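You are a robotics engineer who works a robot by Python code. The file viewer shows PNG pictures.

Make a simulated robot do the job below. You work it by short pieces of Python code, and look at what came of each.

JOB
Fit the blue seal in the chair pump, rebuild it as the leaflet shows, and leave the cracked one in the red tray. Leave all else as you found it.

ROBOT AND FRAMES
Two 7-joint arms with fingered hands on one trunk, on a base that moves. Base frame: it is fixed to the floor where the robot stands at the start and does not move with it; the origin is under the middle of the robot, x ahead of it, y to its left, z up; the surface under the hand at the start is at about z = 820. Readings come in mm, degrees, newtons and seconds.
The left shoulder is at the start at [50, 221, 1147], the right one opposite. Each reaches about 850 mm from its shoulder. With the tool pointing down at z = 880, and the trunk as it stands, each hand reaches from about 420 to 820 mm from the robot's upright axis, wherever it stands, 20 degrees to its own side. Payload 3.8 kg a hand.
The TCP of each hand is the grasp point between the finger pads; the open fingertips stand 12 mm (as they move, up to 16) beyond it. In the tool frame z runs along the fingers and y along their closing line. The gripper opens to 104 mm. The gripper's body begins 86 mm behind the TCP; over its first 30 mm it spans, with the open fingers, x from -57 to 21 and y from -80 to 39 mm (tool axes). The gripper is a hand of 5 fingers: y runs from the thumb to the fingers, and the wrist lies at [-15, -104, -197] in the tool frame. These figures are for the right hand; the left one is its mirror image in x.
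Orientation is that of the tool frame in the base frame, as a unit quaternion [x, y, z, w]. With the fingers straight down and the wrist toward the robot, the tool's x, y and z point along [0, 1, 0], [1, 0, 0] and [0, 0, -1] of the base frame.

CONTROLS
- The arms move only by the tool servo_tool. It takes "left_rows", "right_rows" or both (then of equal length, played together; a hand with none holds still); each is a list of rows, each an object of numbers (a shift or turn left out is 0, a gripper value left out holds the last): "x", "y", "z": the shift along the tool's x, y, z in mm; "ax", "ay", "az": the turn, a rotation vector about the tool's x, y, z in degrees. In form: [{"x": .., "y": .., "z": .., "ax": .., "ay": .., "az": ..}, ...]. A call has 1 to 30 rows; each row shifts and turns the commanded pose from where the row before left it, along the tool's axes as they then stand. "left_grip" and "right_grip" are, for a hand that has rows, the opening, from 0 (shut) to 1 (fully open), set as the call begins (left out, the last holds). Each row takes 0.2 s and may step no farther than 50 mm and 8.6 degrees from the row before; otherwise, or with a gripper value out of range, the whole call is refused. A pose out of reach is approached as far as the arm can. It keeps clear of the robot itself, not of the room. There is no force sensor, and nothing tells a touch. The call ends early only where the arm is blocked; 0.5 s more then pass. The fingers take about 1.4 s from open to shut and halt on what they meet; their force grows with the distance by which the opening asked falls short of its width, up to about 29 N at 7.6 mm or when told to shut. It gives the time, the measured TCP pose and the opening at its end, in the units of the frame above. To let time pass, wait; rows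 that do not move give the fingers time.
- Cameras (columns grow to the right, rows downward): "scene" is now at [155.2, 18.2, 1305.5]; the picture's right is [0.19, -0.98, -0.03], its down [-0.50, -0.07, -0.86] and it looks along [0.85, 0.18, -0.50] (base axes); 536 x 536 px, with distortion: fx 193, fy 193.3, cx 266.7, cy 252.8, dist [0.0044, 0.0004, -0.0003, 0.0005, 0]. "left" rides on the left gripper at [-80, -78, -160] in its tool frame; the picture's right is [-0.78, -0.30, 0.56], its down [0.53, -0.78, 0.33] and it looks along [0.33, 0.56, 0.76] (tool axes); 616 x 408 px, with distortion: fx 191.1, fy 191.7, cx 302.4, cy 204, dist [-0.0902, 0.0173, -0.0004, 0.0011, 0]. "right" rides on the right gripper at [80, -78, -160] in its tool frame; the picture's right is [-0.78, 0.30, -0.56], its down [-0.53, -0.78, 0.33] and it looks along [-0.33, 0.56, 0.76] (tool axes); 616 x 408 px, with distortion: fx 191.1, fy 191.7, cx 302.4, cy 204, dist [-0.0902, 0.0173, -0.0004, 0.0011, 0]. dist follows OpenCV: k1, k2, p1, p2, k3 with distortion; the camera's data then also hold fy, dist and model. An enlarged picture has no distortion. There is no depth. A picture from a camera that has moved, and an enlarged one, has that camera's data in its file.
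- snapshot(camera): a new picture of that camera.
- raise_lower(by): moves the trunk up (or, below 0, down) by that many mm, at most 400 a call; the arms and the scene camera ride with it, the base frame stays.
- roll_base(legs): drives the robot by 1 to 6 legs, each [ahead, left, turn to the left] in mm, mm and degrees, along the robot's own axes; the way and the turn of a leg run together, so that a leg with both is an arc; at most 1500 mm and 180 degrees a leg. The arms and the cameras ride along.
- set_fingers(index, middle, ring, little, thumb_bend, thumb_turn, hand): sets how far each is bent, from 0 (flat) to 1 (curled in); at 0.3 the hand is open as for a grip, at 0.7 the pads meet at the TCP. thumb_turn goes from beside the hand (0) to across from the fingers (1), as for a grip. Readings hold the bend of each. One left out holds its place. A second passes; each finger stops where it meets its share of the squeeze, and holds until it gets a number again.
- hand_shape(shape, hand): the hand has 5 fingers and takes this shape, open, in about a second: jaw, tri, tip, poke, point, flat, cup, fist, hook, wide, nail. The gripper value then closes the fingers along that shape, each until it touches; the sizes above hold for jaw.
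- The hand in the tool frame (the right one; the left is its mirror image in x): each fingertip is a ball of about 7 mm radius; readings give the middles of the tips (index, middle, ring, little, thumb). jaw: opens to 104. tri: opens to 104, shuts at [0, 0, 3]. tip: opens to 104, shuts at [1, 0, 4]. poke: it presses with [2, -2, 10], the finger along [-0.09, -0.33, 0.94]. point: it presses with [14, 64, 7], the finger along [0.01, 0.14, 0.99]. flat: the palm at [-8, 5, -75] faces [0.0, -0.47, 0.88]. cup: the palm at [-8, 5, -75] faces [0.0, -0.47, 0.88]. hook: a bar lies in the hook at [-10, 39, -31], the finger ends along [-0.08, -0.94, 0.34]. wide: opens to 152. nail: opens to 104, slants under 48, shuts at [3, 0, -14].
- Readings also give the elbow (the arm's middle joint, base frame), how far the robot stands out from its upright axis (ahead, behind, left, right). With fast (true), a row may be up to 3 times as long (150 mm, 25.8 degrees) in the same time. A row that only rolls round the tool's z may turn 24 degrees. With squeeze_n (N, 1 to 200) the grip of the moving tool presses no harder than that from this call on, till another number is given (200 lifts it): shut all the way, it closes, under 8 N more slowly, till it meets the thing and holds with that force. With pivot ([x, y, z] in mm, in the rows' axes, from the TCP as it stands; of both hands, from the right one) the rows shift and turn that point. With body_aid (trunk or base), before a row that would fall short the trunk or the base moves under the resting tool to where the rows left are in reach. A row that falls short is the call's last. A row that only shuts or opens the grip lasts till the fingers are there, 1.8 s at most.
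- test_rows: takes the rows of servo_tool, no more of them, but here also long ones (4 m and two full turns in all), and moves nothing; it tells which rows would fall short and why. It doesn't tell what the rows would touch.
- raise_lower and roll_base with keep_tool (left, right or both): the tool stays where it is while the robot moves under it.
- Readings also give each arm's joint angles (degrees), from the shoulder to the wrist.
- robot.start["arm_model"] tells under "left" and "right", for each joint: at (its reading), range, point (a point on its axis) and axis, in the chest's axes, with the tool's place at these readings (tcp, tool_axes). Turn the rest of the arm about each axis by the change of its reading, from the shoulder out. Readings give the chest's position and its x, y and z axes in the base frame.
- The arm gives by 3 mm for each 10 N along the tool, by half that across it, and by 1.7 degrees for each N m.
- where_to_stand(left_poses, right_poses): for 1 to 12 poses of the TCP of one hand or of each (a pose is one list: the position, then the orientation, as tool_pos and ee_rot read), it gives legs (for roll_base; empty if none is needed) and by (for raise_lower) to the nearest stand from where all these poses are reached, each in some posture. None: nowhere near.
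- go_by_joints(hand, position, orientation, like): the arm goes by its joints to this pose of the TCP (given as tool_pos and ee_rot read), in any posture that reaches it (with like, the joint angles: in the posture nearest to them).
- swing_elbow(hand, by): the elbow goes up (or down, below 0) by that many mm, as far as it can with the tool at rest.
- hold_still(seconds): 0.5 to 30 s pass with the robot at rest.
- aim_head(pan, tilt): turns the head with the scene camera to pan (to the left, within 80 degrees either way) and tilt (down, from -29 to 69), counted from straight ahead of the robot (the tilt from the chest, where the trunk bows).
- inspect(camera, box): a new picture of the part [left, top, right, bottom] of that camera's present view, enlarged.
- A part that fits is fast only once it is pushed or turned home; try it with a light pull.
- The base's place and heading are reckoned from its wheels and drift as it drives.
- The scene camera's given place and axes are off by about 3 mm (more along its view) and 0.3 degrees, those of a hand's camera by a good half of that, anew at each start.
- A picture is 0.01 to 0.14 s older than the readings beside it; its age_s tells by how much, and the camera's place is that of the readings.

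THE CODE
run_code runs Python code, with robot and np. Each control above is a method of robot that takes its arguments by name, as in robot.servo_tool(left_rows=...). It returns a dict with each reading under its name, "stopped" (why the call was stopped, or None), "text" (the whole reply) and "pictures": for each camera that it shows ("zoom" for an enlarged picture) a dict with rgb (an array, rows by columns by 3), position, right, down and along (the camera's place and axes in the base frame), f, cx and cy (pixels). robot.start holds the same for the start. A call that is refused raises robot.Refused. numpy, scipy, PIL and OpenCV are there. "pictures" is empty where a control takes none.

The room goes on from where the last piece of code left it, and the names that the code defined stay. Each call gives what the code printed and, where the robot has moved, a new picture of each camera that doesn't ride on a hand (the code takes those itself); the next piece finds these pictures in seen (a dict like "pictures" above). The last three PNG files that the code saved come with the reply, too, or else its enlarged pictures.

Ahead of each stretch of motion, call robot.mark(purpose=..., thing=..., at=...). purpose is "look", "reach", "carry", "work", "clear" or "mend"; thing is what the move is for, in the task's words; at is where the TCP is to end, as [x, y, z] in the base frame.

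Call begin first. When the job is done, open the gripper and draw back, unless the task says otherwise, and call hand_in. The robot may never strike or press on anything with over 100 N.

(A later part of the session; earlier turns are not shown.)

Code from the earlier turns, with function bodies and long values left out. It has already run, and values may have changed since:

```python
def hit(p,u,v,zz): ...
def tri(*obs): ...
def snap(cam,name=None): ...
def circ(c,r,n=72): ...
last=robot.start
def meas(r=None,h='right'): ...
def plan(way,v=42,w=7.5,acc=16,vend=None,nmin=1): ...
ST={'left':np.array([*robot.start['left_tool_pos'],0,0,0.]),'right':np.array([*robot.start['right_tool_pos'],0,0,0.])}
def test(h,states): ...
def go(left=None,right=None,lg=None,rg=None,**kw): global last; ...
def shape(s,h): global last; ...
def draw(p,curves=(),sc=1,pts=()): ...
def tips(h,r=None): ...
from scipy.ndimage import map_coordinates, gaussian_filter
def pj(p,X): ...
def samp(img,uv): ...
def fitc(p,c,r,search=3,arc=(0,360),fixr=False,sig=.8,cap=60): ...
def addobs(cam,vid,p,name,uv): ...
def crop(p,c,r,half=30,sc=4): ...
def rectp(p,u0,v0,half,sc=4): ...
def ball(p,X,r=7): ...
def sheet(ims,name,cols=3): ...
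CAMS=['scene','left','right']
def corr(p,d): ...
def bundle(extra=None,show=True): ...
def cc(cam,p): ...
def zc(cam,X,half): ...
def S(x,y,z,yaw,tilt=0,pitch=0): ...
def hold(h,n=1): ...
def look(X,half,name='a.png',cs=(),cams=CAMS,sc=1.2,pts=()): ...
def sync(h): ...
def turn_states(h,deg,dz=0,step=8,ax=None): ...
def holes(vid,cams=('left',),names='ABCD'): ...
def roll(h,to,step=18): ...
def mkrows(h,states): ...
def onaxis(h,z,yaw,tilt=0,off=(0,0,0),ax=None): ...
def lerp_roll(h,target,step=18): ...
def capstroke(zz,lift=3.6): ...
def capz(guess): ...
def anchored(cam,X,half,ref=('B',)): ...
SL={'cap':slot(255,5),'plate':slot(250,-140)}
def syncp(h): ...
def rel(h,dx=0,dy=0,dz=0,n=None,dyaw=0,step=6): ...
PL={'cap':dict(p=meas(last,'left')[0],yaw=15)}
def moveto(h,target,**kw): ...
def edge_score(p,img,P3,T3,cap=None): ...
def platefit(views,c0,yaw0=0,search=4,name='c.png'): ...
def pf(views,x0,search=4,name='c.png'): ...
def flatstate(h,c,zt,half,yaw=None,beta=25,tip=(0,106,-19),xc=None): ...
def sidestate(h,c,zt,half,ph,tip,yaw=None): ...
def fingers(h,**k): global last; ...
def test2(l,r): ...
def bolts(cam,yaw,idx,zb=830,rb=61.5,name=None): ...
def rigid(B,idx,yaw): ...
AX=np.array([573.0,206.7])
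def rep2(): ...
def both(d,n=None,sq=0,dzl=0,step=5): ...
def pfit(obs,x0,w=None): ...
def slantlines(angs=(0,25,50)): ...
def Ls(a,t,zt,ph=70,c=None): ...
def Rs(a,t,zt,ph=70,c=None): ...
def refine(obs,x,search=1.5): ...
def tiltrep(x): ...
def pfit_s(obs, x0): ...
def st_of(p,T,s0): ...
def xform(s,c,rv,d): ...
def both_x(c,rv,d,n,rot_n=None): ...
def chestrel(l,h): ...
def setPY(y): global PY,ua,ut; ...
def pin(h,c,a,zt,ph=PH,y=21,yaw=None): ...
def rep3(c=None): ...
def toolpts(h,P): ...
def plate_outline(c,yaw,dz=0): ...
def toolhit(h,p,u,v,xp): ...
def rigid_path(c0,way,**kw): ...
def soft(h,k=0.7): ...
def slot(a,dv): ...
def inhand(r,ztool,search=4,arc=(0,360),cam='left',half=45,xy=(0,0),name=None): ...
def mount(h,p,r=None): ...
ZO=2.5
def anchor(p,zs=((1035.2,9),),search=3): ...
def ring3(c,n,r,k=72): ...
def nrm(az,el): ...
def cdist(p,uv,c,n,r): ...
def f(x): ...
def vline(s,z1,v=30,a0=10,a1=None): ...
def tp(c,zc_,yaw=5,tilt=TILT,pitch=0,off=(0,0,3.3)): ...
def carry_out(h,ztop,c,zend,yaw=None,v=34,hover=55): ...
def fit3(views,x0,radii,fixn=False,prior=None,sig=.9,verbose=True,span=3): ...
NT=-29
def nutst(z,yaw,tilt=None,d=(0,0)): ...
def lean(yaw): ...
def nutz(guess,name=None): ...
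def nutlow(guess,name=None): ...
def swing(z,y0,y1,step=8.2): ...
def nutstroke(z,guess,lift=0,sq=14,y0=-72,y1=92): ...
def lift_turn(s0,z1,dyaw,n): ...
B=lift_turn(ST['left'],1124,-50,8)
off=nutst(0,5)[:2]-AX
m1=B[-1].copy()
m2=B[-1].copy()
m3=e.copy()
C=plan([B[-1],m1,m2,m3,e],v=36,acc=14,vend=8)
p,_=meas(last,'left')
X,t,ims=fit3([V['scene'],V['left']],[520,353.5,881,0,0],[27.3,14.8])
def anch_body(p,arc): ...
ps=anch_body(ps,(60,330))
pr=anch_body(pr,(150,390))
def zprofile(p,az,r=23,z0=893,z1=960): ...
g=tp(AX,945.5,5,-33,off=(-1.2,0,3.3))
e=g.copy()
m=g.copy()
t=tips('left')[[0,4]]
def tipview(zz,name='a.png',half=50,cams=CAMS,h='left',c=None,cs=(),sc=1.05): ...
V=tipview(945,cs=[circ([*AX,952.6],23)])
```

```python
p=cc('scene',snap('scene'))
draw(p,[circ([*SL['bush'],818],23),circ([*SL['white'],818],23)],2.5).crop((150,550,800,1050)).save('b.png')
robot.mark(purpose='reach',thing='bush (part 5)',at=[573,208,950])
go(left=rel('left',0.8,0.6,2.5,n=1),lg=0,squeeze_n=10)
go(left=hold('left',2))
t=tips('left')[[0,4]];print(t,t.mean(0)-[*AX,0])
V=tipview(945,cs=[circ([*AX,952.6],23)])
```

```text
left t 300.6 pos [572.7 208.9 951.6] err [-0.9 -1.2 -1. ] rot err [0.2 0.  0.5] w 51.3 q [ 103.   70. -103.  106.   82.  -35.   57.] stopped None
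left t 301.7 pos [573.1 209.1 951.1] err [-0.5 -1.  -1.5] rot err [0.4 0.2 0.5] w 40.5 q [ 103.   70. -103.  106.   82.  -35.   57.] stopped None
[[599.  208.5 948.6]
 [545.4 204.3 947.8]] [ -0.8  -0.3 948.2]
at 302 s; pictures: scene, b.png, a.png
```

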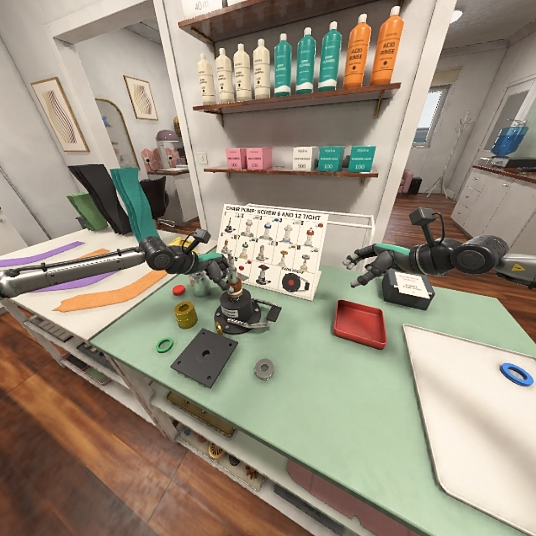

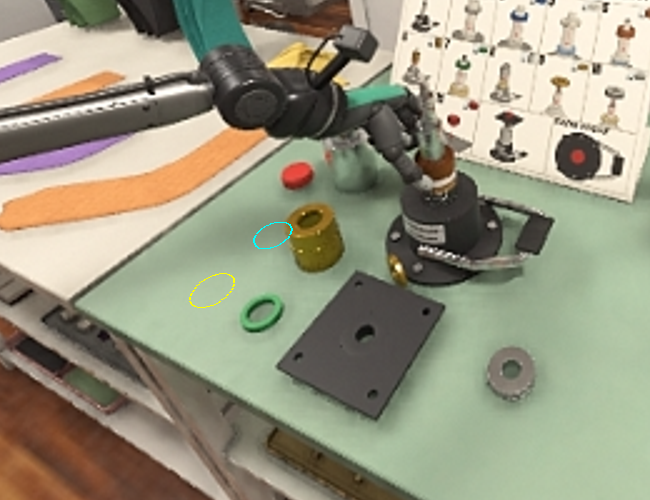

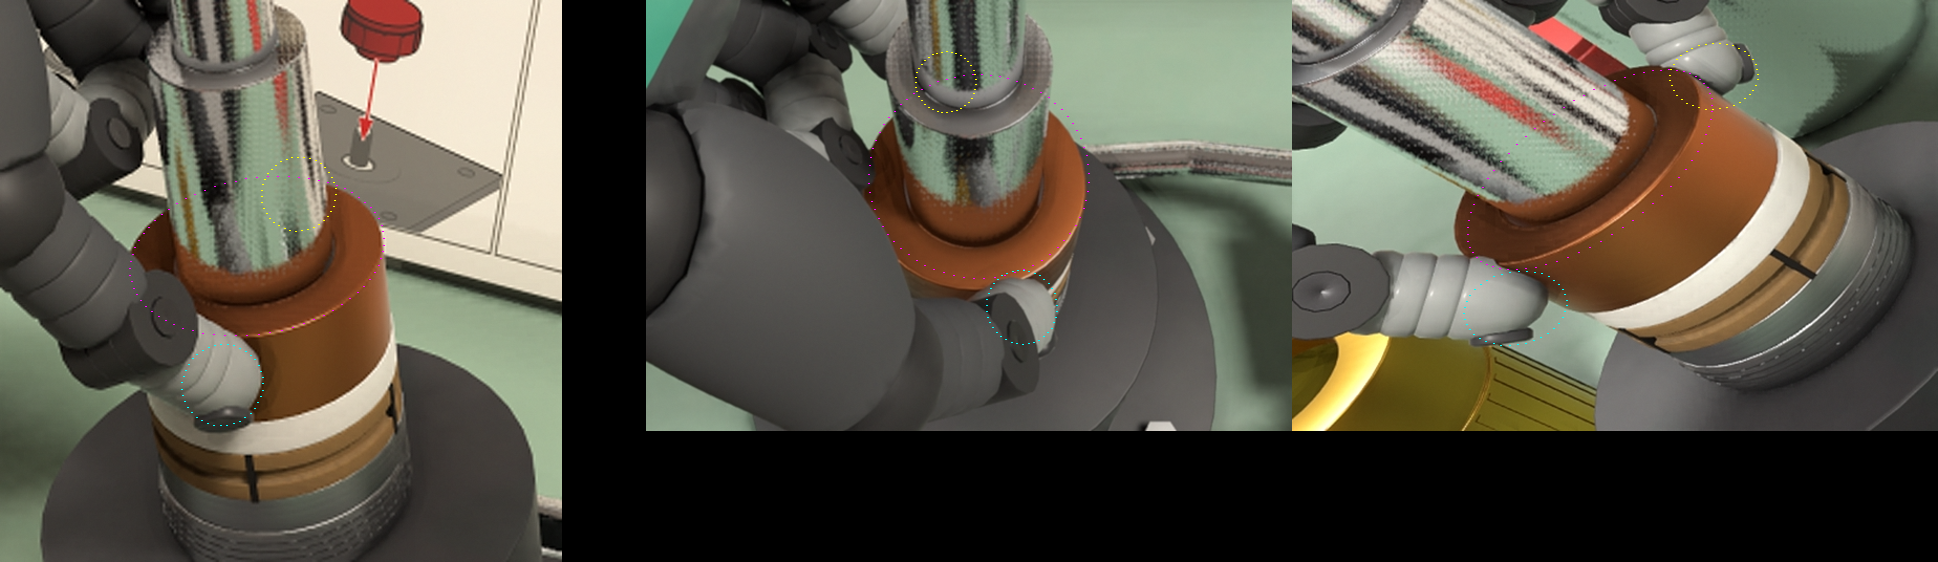

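```python
robot.mark(purpose='carry',thing='bush (part 5)',at=[451,459,838])
PL['bush']=dict(pump=meas(last,'left')[0].copy(),pumpst=ST['left'].copy())
go(left=vline(ST['left'],1082,v=22,a0=7,a1=14))
p,_=meas(last,'left')
V=tipview(p[2]-5,half=45)
X,t,ims=fit3([V['scene'],V['left']],[*AX,p[2]+1.5,0,0],[23,14.8]);sheet(ims,'b.png',2)
print(X-p)
```

```text
left t 303.8 pos [ 573.3  210.5 1081.3] err [-0.3  0.4 -0.7] rot err [0.4 0.1 0.6] w 39.6 q [116.  69. -96. 104.  94. -51.  54.] stopped None
ring [ 571.8  208.6 1082.7] tilt [0.  0.2] res [0.4 0.4]
[-1.5 -1.9  1.4]
at 304 s; pictures: scene, a.png, b.png
```

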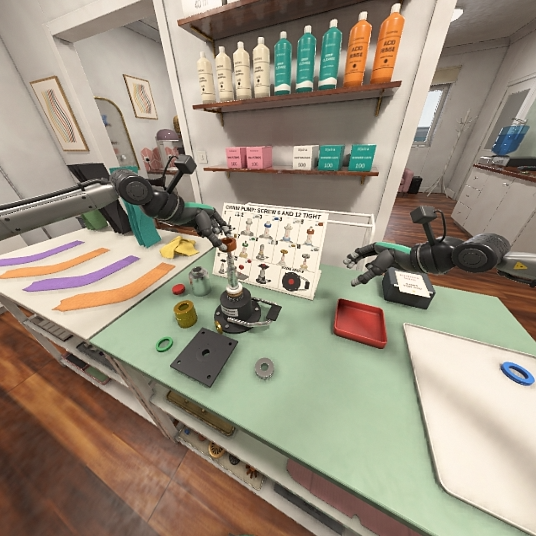

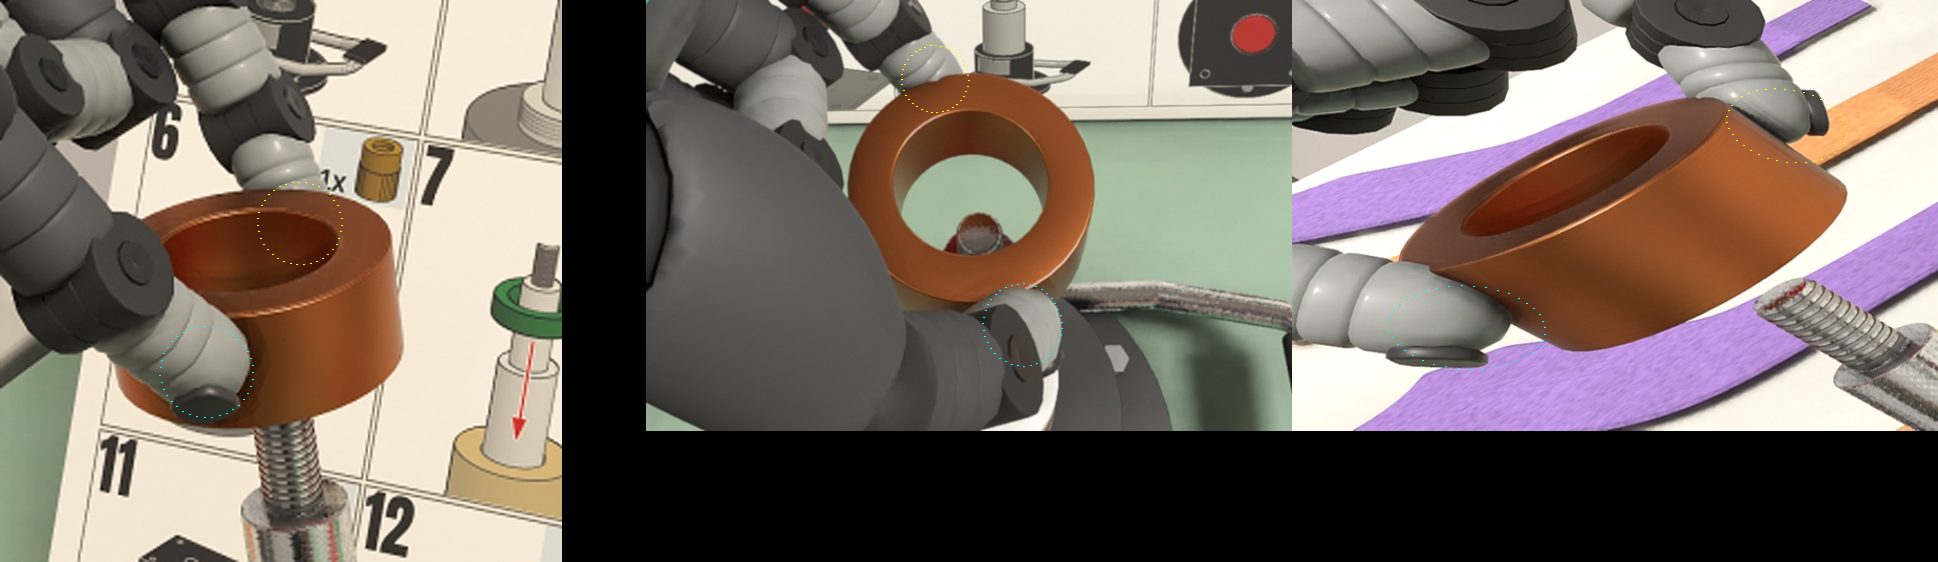

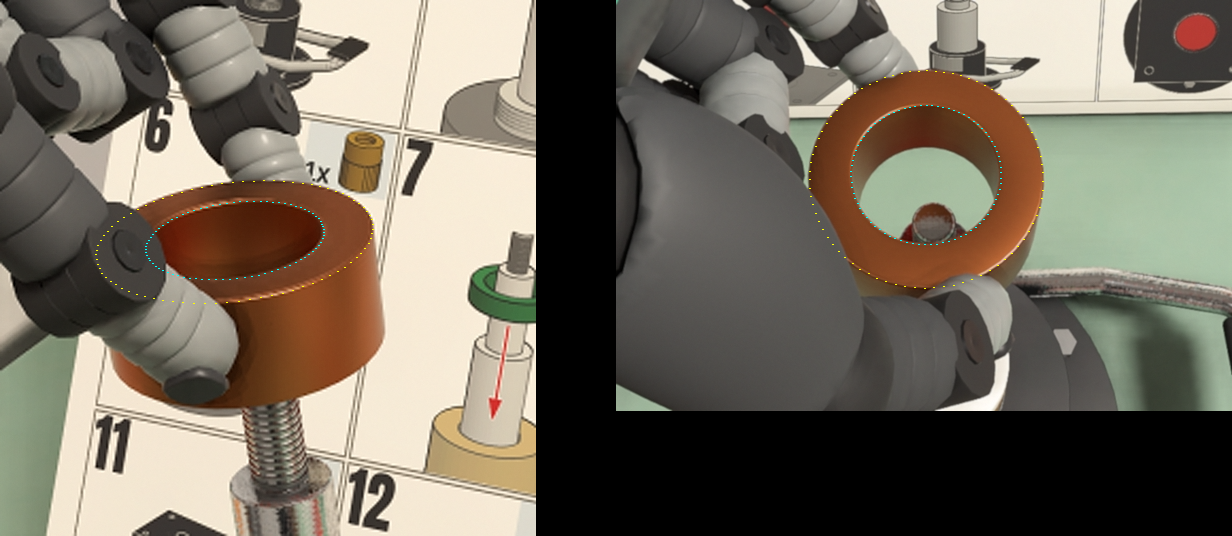

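```python
def carry_to(h,c,zend,off,yaw=None,v=36,hover=55,up=8):
    s0=ST[h].copy();e=s0.copy();e[:2]=np.array(c)+off;e[2]=zend
    if yaw is not None: e[3]=yaw
    m1=s0+(e-s0)*.17;m1[2]=s0[2]+up
    m2=s0+(e-s0)*.7;m2[2]=s0[2]-.3*(s0[2]-zend)
    m3=e.copy();m3[2]=zend+hover
    return plan([s0,m1,m2,m3,e],v=v,acc=14,vend=6)
st=carry_to('left',SL['bush'],837.5,np.array([0.6,3]))
print(test('left',st),len(st))
go(left=st)
p,_=meas(last,'left')
V=look([*SL['bush'],830],45,'a.png',cams=('scene','left'),sc=1.3)
X,t,ims=fit3([V['scene'],V['left']],[*SL['bush'],p[2]+1.4,0,0],[23,14.8]);sheet(ims,'a.png',2);print(X-p)
```

```text
every row is in reach 16
left t 307.4 pos [450.5 460.2 836.7] err [-1.2  0.6 -0.8] rot err [0.2 0.  0.5] w 38.7 q [ 105.   97. -122.   92.  138.  -34.  -23.] stopped None
ring [448.8 458.1 839.2] tilt [-0.1  0.1] res [0.5 0.5]
[-1.7 -2.1  2.5]
at 307 s; pictures: scene, a.png
```

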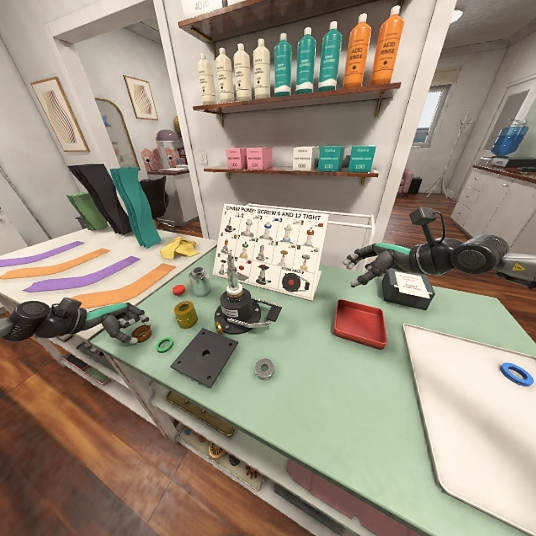

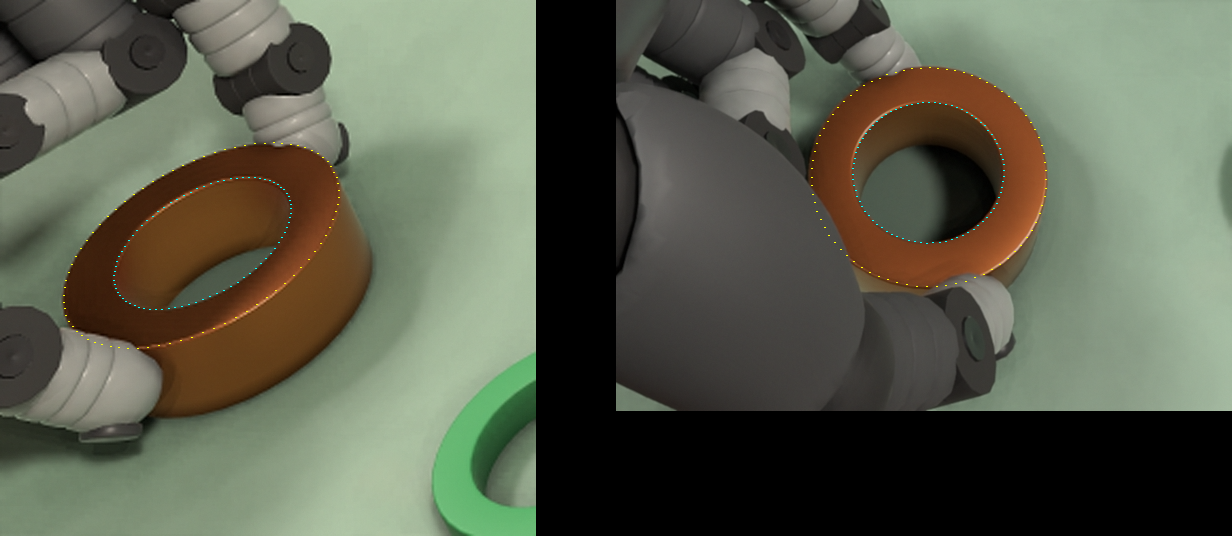

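```python
PL['bush'].update(state=ST['left'].copy(),meas=meas(last,'left')[0].copy(),c=X.copy())
robot.mark(purpose='clear',thing='bush (part 5)',at=[460,450,900])
go(left=hold('left',2),lg=0.56)
g=S(573.8,209.8,936.3,5,-33)
robot.mark(purpose='reach',thing='white ring (part 4)',at=[float(v) for v in g[:3]])
m0=ST['left'].copy();m0[2]+=55
m1=S(500,400,935,5,-33)
m=g.copy();m[:2]+=55*lean(5)
go(left=plan([ST['left'],m0,m1,m,g],v=38,acc=14,vend=8),lg=0.56)
t=tips('left')[[0,4]];print(t,t.mean(0)-[*AX,0])
V=tipview(930,cs=[circ([*AX,932.6],23)],half=45)
```

```text
left t 309.2 pos [450.2 460.3 836.4] err [-1.5  0.7 -1.1] rot err [0.2 0.  0.5] w 58.2 q [ 105.   97. -122.   92.  138.  -34.  -23.] stopped None
left t 312.2 pos [574.9 209.4 936.6] err [ 1.1 -0.4  0.3] rot err [0.2 0.  0.5] w 58.3 q [ 109.   68. -112.  105.   82.  -30.   58.] stopped None
[[611.4 211.3 933.4]
 [537.7 204.4 934.3]] [  1.5   1.1 933.8]
at 312 s; pictures: scene, a.png
```

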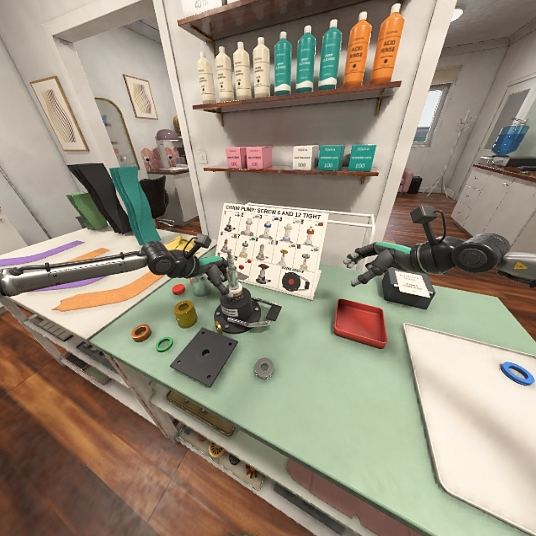

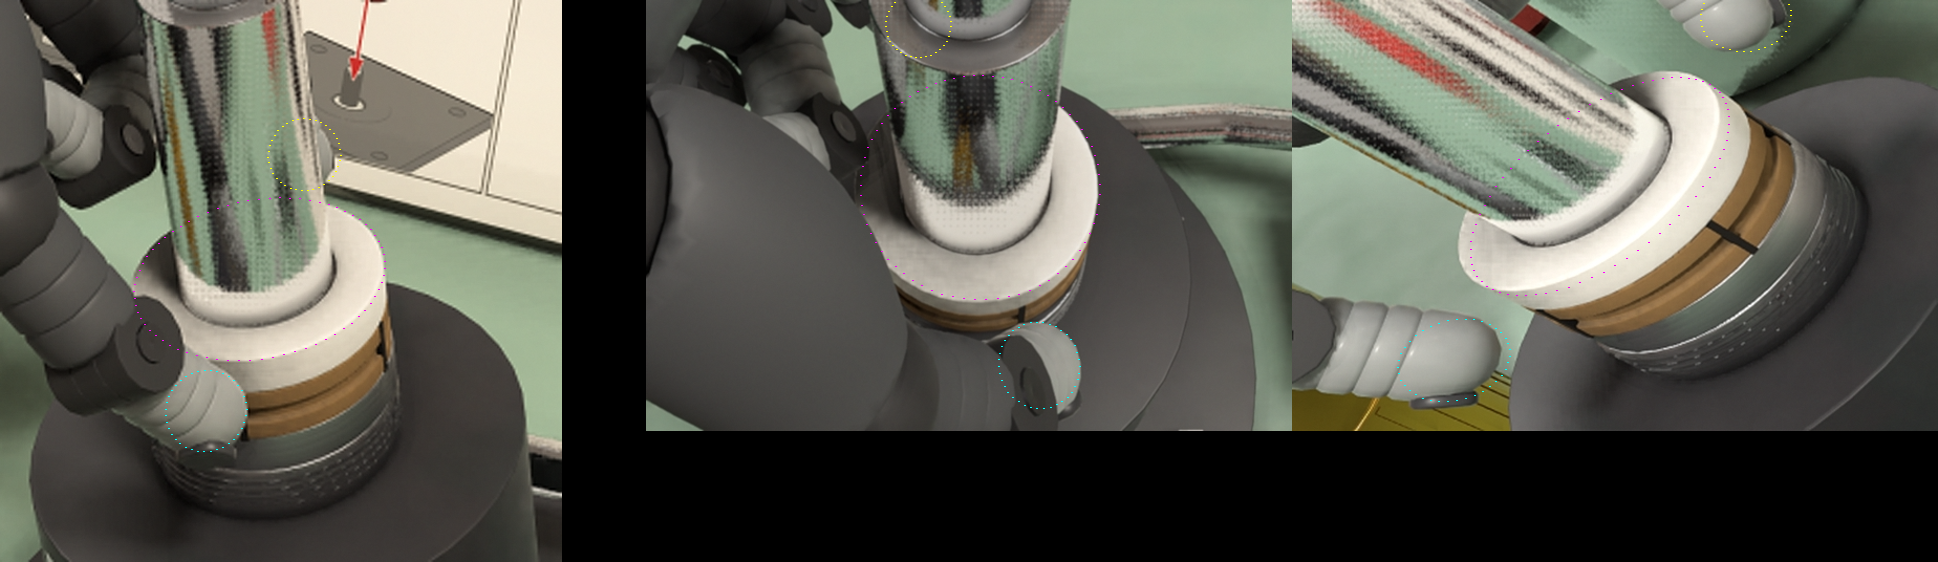

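```python
go(left=rel('left',-0.8,-0.7,-1.4,n=1)+[ST['left']+[-0.8,-0.7,-1.4,0,0,0]]*3,lg=0,squeeze_n=8)
t=tips('left')[[0,4]];print(t,t.mean(0)-[*AX,0])
PL['white']=dict(pump=meas(last,'left')[0].copy(),pumpst=ST['left'].copy())
V=tipview(930,cs=[circ([*AX,932.6],23)],half=45)
```

```text
left t 313.5 pos [573.5 208.7 934.1] err [ 0.5 -0.4 -0.8] rot err [0.2 0.  0.5] w 40.7 q [ 109.   69. -112.  106.   82.  -30.   58.] stopped None
[[600.7 209.5 930.4]
 [545.8 204.9 931.5]] [  0.3   0.5 930.9]
at 313 s; pictures: scene, a.png
```

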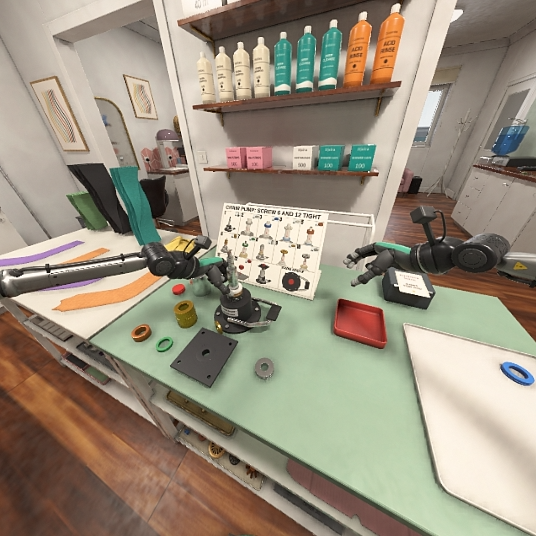

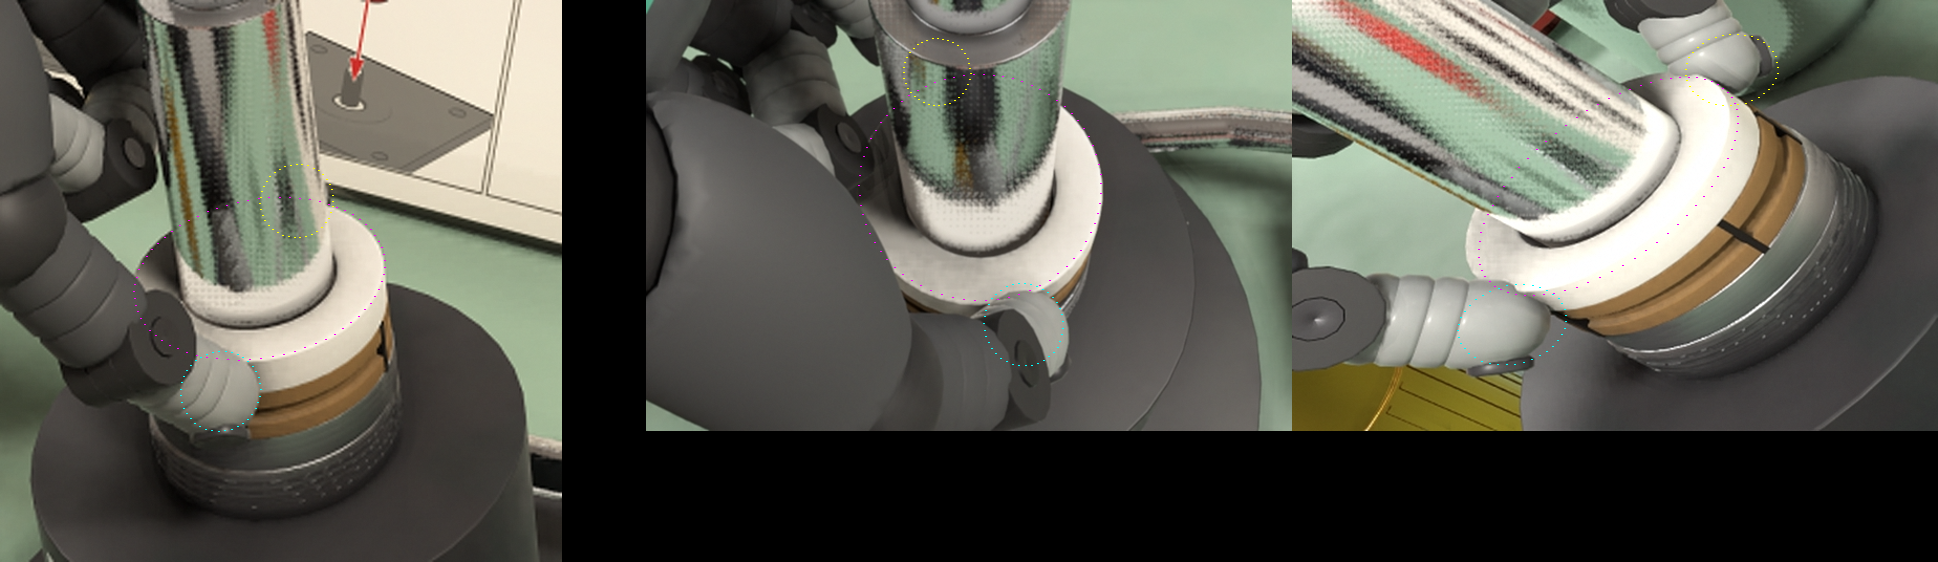

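```python
robot.mark(purpose='carry',thing='white ring (part 4)',at=[450,460,849])
go(left=vline(ST['left'],1072,v=22,a0=6,a1=14))
p,_=meas(last,'left')
V=tipview(p[2]-5,half=45)
X,t,ims=fit3([V['scene'],V['left']],[*AX,p[2]-2,0,0],[23,14.8]);sheet(ims,'b.png',2)
print(X-p)
```

```text
left t 315.7 pos [ 572.5  210.9 1072.4] err [-0.5  1.8  0.4] rot err [0.4 0.2 0.5] w 39.6 q [ 120.   69. -102.  105.   95.  -48.   54.] stopped None
ring [ 570.9  209.4 1071.1] tilt [-0.1  0.5] res [0.6 0.6]
[-1.6 -1.5 -1.3]
at 316 s; pictures: scene, a.png, b.png
```

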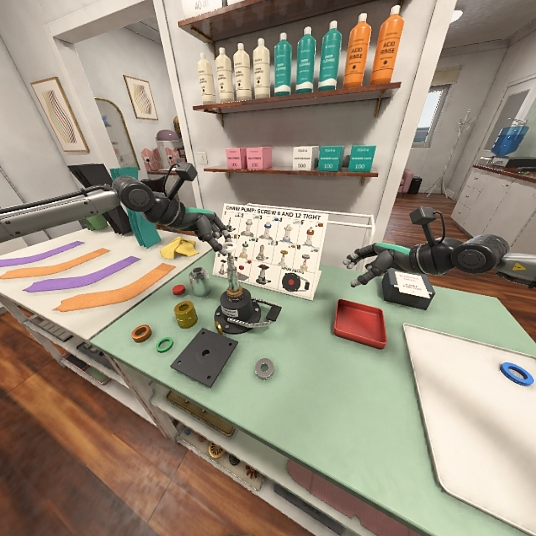

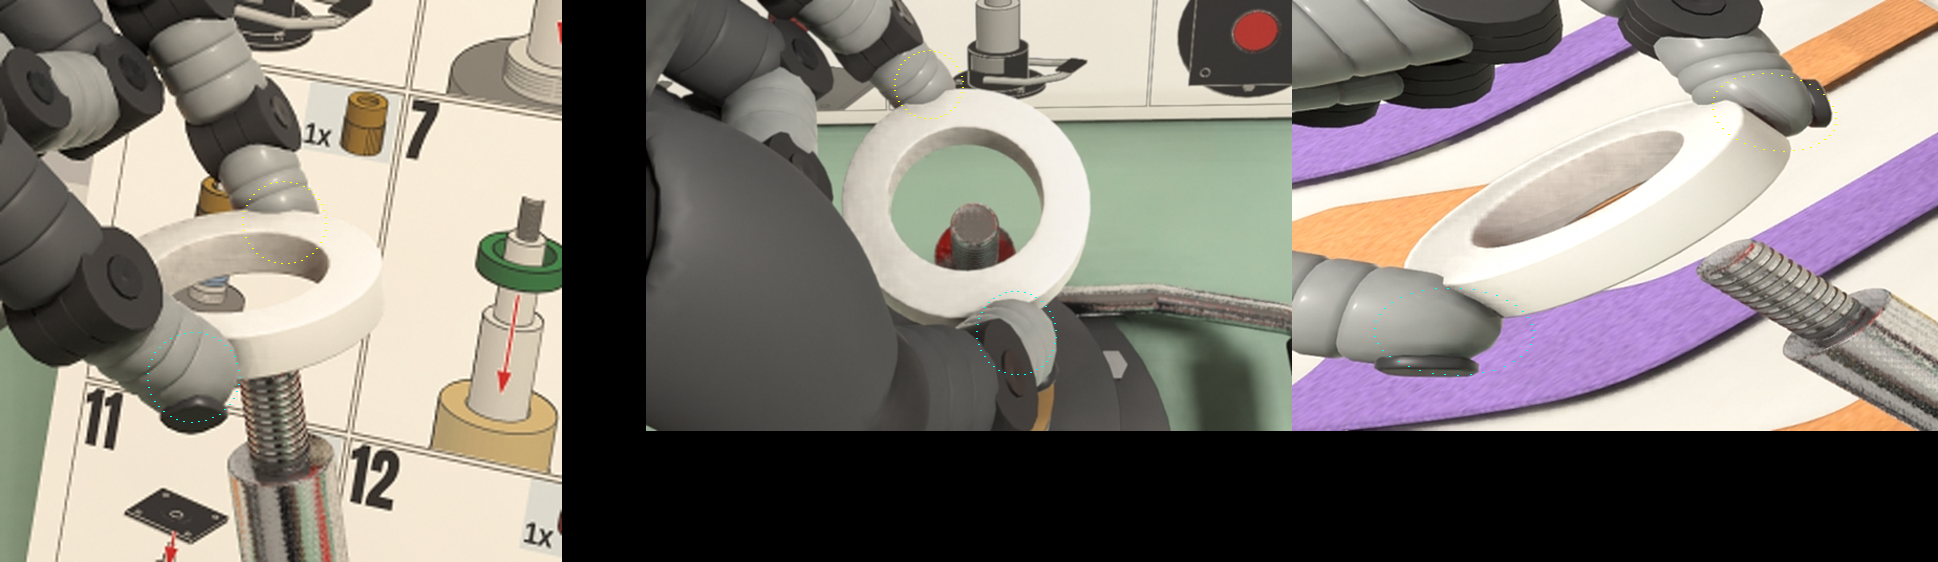

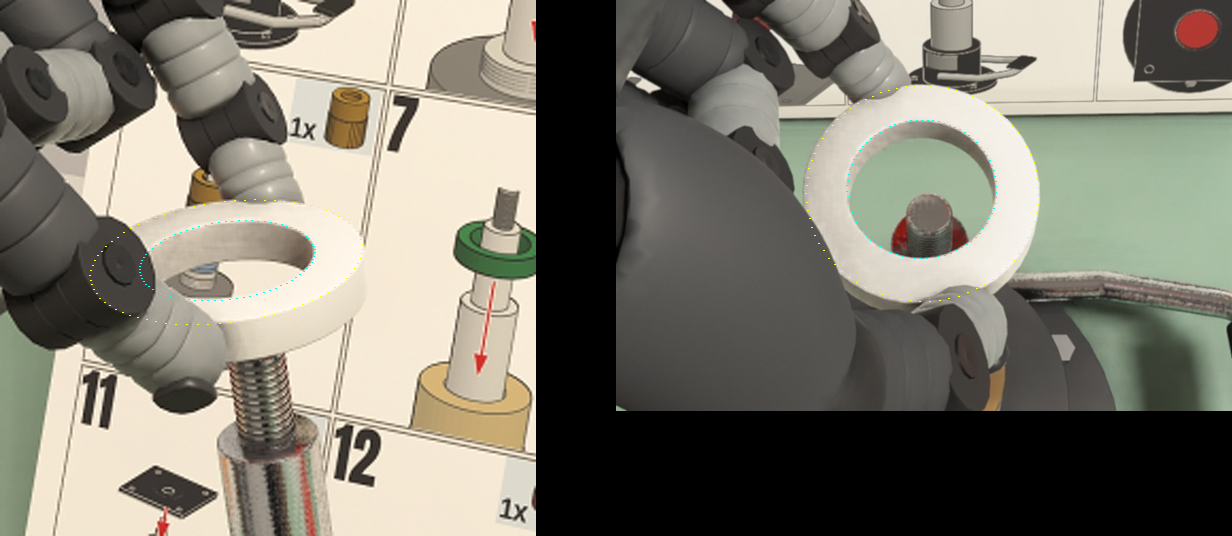

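```python
WH=dict(off=X-p,pix=None)
ps=zc('scene',[602,-170,830],110);draw(ps,sc=1.5).save('a.png')
pb=zc('scene',[514,-493,828],50);draw(pb,sc=1.5).save('b.png')
pr=cc('right',snap('right'));draw(pr,sc=2).save('c.png')
print(ps['rgb'].shape,pb['rgb'].shape)
```

```text
(536, 536, 3) (536, 536, 3)
at 316 s; pictures: a.png, b.png, c.png
```

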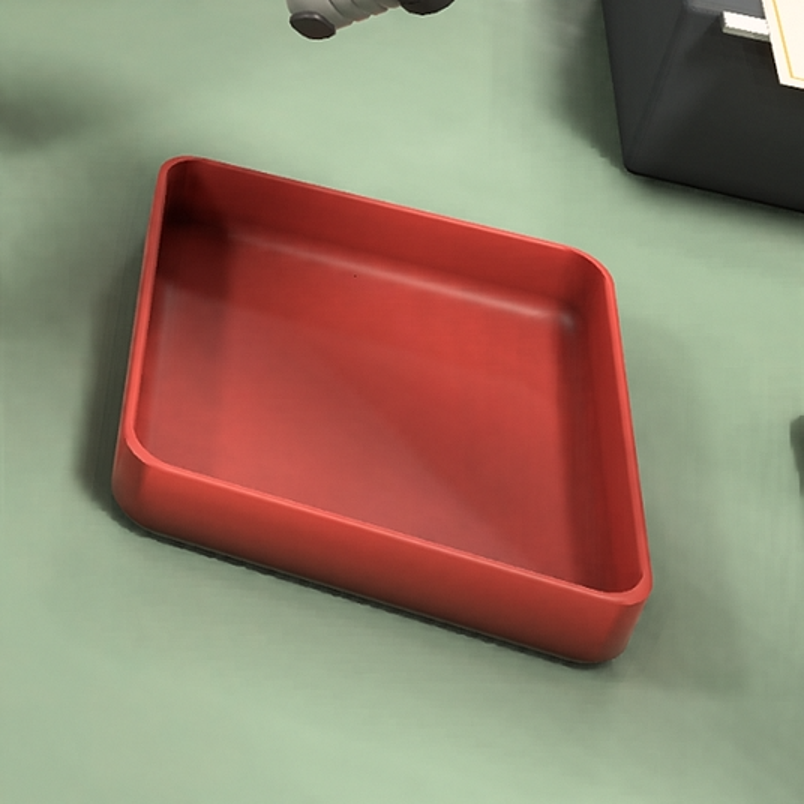

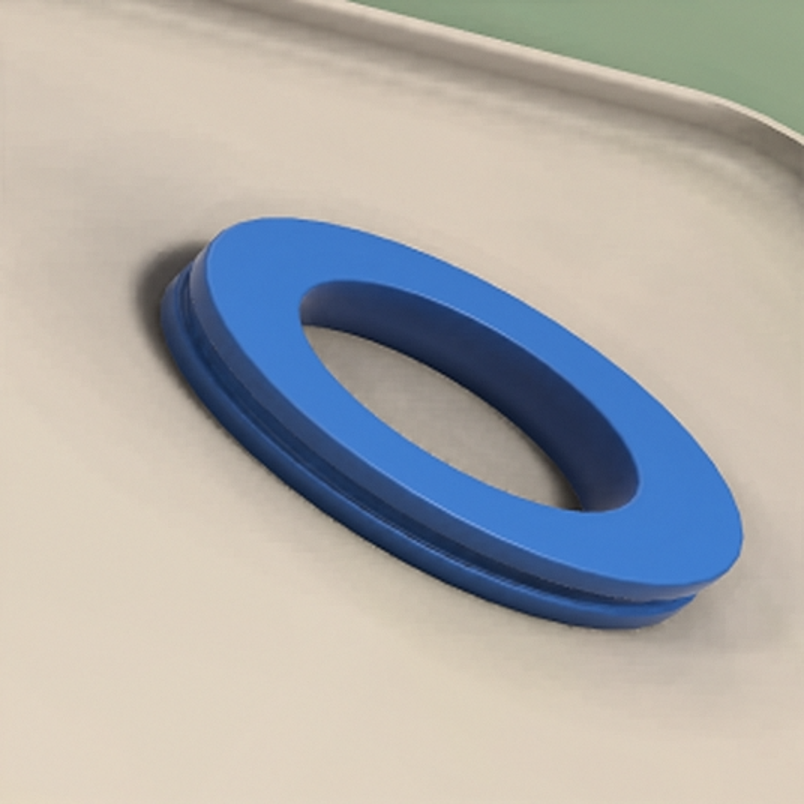

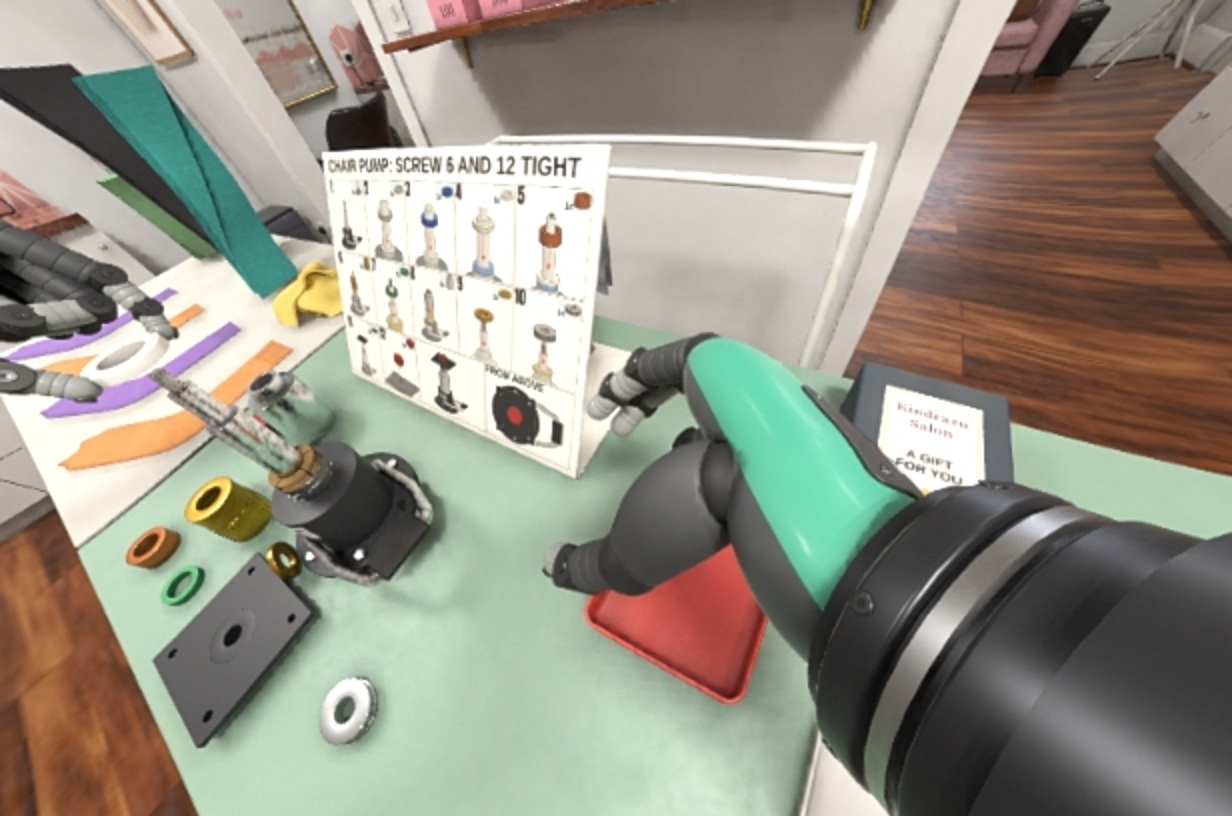

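```python
print(tri((ps,130/1.5,450/1.5),(pr,587/2,613/2)));print(tri((ps,642/1.5,598/1.5),(pr,737/2,701/2)))
for u,v in [(130,450),(642,598),(600,257),(168,160)]: print(hit(ps,u/1.5,v/1.5,845))
for zz in (828,830,832,834): print(zz,fitc(pb,hit(pb,470/1.5,397/1.5,zz),23,search=3))
def tpr(c,zc_,yaw,tilt=33,pitch=0): return tp(c,zc_,yaw,tilt,pitch,off=(1.2,0,3.3))
def leanr(yaw): return -lean(yaw)
for yp in (-5,-15,-25,-35):
    g=tpr(AX,920.5,yp);m=g.copy();m[:2]+=60*leanr(yp);m[2]+=3
    m0=m.copy();m0[:2]+=70*leanr(yp);m0[2]=950
    A=plan([ST['right'],m0,m,g],v=38,acc=14,vend=8)
    top=g.copy();top[2]=1075
    tr=tpr([600,-160],830,-30,27)
    bl=tpr([514,-493],829,-45,33)
    up=tr.copy();up[2]=900;ub=bl.copy();ub[2]=900
    way=[top,up,tr,up,ub,bl,ub,top,g]
    allst=A+[x for a,b in zip([g]+way[:-1],way) for x in (a+(b-a)*.5,b)]
    print(yp,len(allst),robot.test_rows(right_rows=mkrows('right',allst[:30]))['text'][:300])
```

```text
(array([548.9, -88.3, 844.6]), array([0.3, 0.3]))
(array([ 521.8, -209.6,  847.7]), array([0.6, 0.6]))
[548.2 -88.5 845. ]
[ 523.7 -211.5  845. ]
[ 645.5 -236.4  845. ]
[ 667.4 -112.5  845. ]
828 (array([ 510.5, -485.6,  828. ]), np.float64(23.395784706200935), np.float64(8.280792046283596))
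830 (array([ 509. , -483.5,  830. ]), np.float64(23.29900735804368), np.float64(8.28107275262535))
832 (array([ 507.5, -481.4,  832. ]), np.float64(23.201148676975482), np.float64(8.280947139174065))
834 (array([ 506.1, -479.3,  834. ]), np.float64(23.10367712994815), np.float64(8.280896005607177))
-5 31 every row is in reach
right fingertips at the last pose, as now bent (base frame): [[613.0, 209.0, 1002.0], [612.0, 195.0, 992.0], [561.0, 153.0, 1034.0], [559.0, 141.0, 1033.0], [532.0, 209.0, 998.0]]
-15 31 every row is in reach
right fingertips at the last pose, as now bent (base frame): [[613.0, 202.0, 1002.0], [609.0, 189.0, 992.0], [552.0, 156.0, 1034.0], [548.0, 144.0, 1033.0], [533.0, 216.0, 998.0]]
-25 31 every row is in reach
right fingertips at the last pose, as now bent (base frame): [[612.0, 196.0, 1002.0], [606.0, 183.0, 992.0], [543.0, 161.0, 1034.0], [537.0, 150.0, 1033.0], [535.0, 223.0, 998.0]]
-35 32 every row is in reach
right fingertips at the last pose, as now bent (base frame): [[609.0, 189.0, 1076.0], [601.0, 177.0, 1067.0], [536.0, 166.0, 1109.0], [528.0, 157.0, 1108.0], [539.0, 229.0, 1073.0]]
at 316 s; pictures: scene
```

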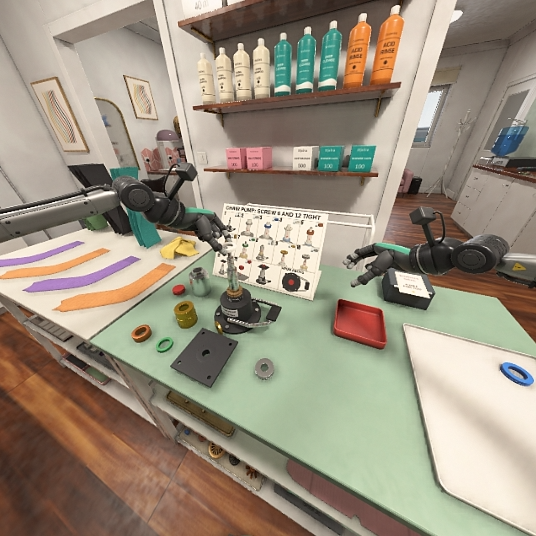

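```python
YR=-15
g=tpr(AX,920.5,YR)
robot.mark(purpose='reach',thing='cracked seal',at=[float(v) for v in g[:3]])
shape('tip','right');soft('right',0.5)
m=g.copy();m[:2]+=60*leanr(YR);m[2]+=3
m0=m.copy();m0[:2]+=70*leanr(YR);m0[2]=950
A=plan([ST['right'],m0,m,g],v=38,acc=14,vend=8)
WH['top']=ST['left'].copy()
l1=ST['left'].copy();l1[:3]+=[-5,40,4];l2=ST['left'].copy();l2[:3]+=[-18,140,-10]
Lr=plan([ST['left'],l1,l2],v=26,acc=9)
go(left=Lr,right=A,rg=0.57)
t=tips('right')[[0,4]];print(t,t.mean(0)-[*AX,0])
V=tipview(920,cs=[circ([*AX,924.6],23)],half=50,h='right')
```

```text
tip [[-0.3, 58.1, 3.1], [-8.9, -4.2, -41.3], [-24.7, -6.7, -55.8], [-35.9, -8.0, -61.9], [0.2, -58.1, 1.7]] [0.31, 0.9, 0.95, 0.96, 0.35, 0.98] 96.2
left t 319.7 pos [ 554.2  349.5 1062.1] err [-0.8  0.4  0.1] rot err [0.2 0.  0.5] w 40.6 q [115.  82. -98.  96. 108. -54.  27.] stopped None
right t 319.7 pos [571.4 204.2 926.1] err [-0.9  0.2  1. ] rot err [-0.1 -0.  -0. ] w 60.7 q [  96.    1.  -99.   78. -136.   60.  -59.] stopped None
[[607.9 196.  923. ]
 [534.7 215.6 924.1]] [ -1.7  -0.9 923.5]
at 320 s; pictures: scene, a.png
```

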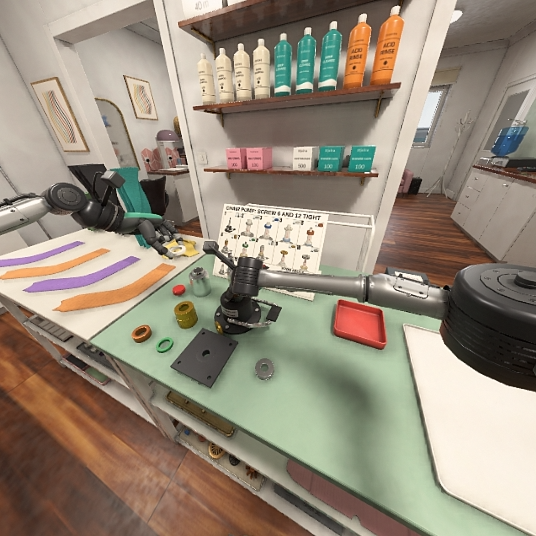

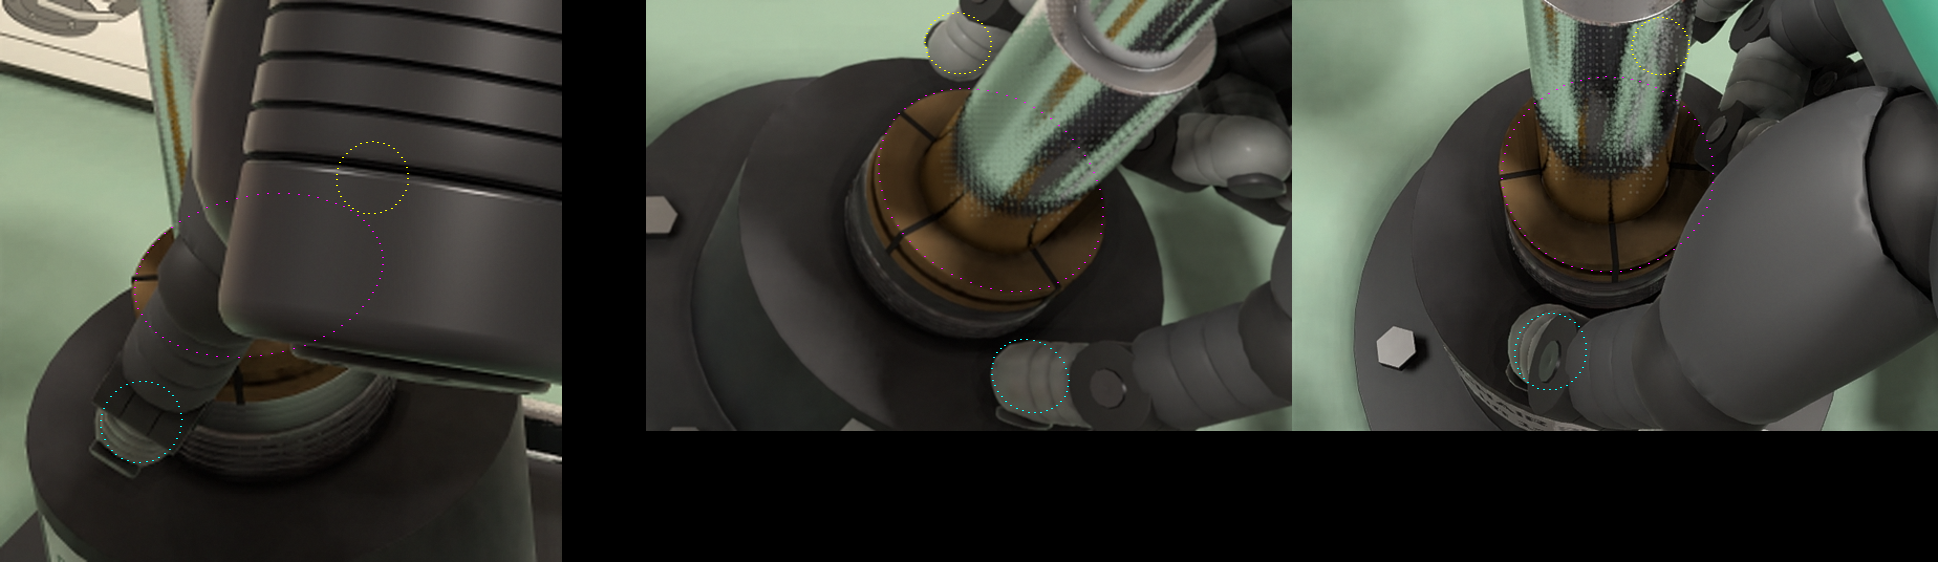

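```python
s=ST['right']+[1.5,0.3,0,0,0,0]
go(right=[s]*4,rg=0,squeeze_n=8)
t=tips('right')[[0,4]];print(t,t.mean(0)-[*AX,0])
PL['seal']=dict(pump=meas(last,'right')[0].copy(),pumpst=ST['right'].copy())
V=tipview(920,cs=[circ([*AX,924.6],23)],half=50,h='right')
```

```text
right t 320.9 pos [575.1 204.6 926.9] err [1.3 0.3 1.8] rot err [-0.1 -0.  -0. ] w 39.2 q [  96.    0.  -99.   78. -136.   59.  -59.] stopped None
[[602.3 200.2 922.8]
 [546.3 213.5 923.9]] [  1.3   0.2 923.4]
at 321 s; pictures: scene, a.png
```

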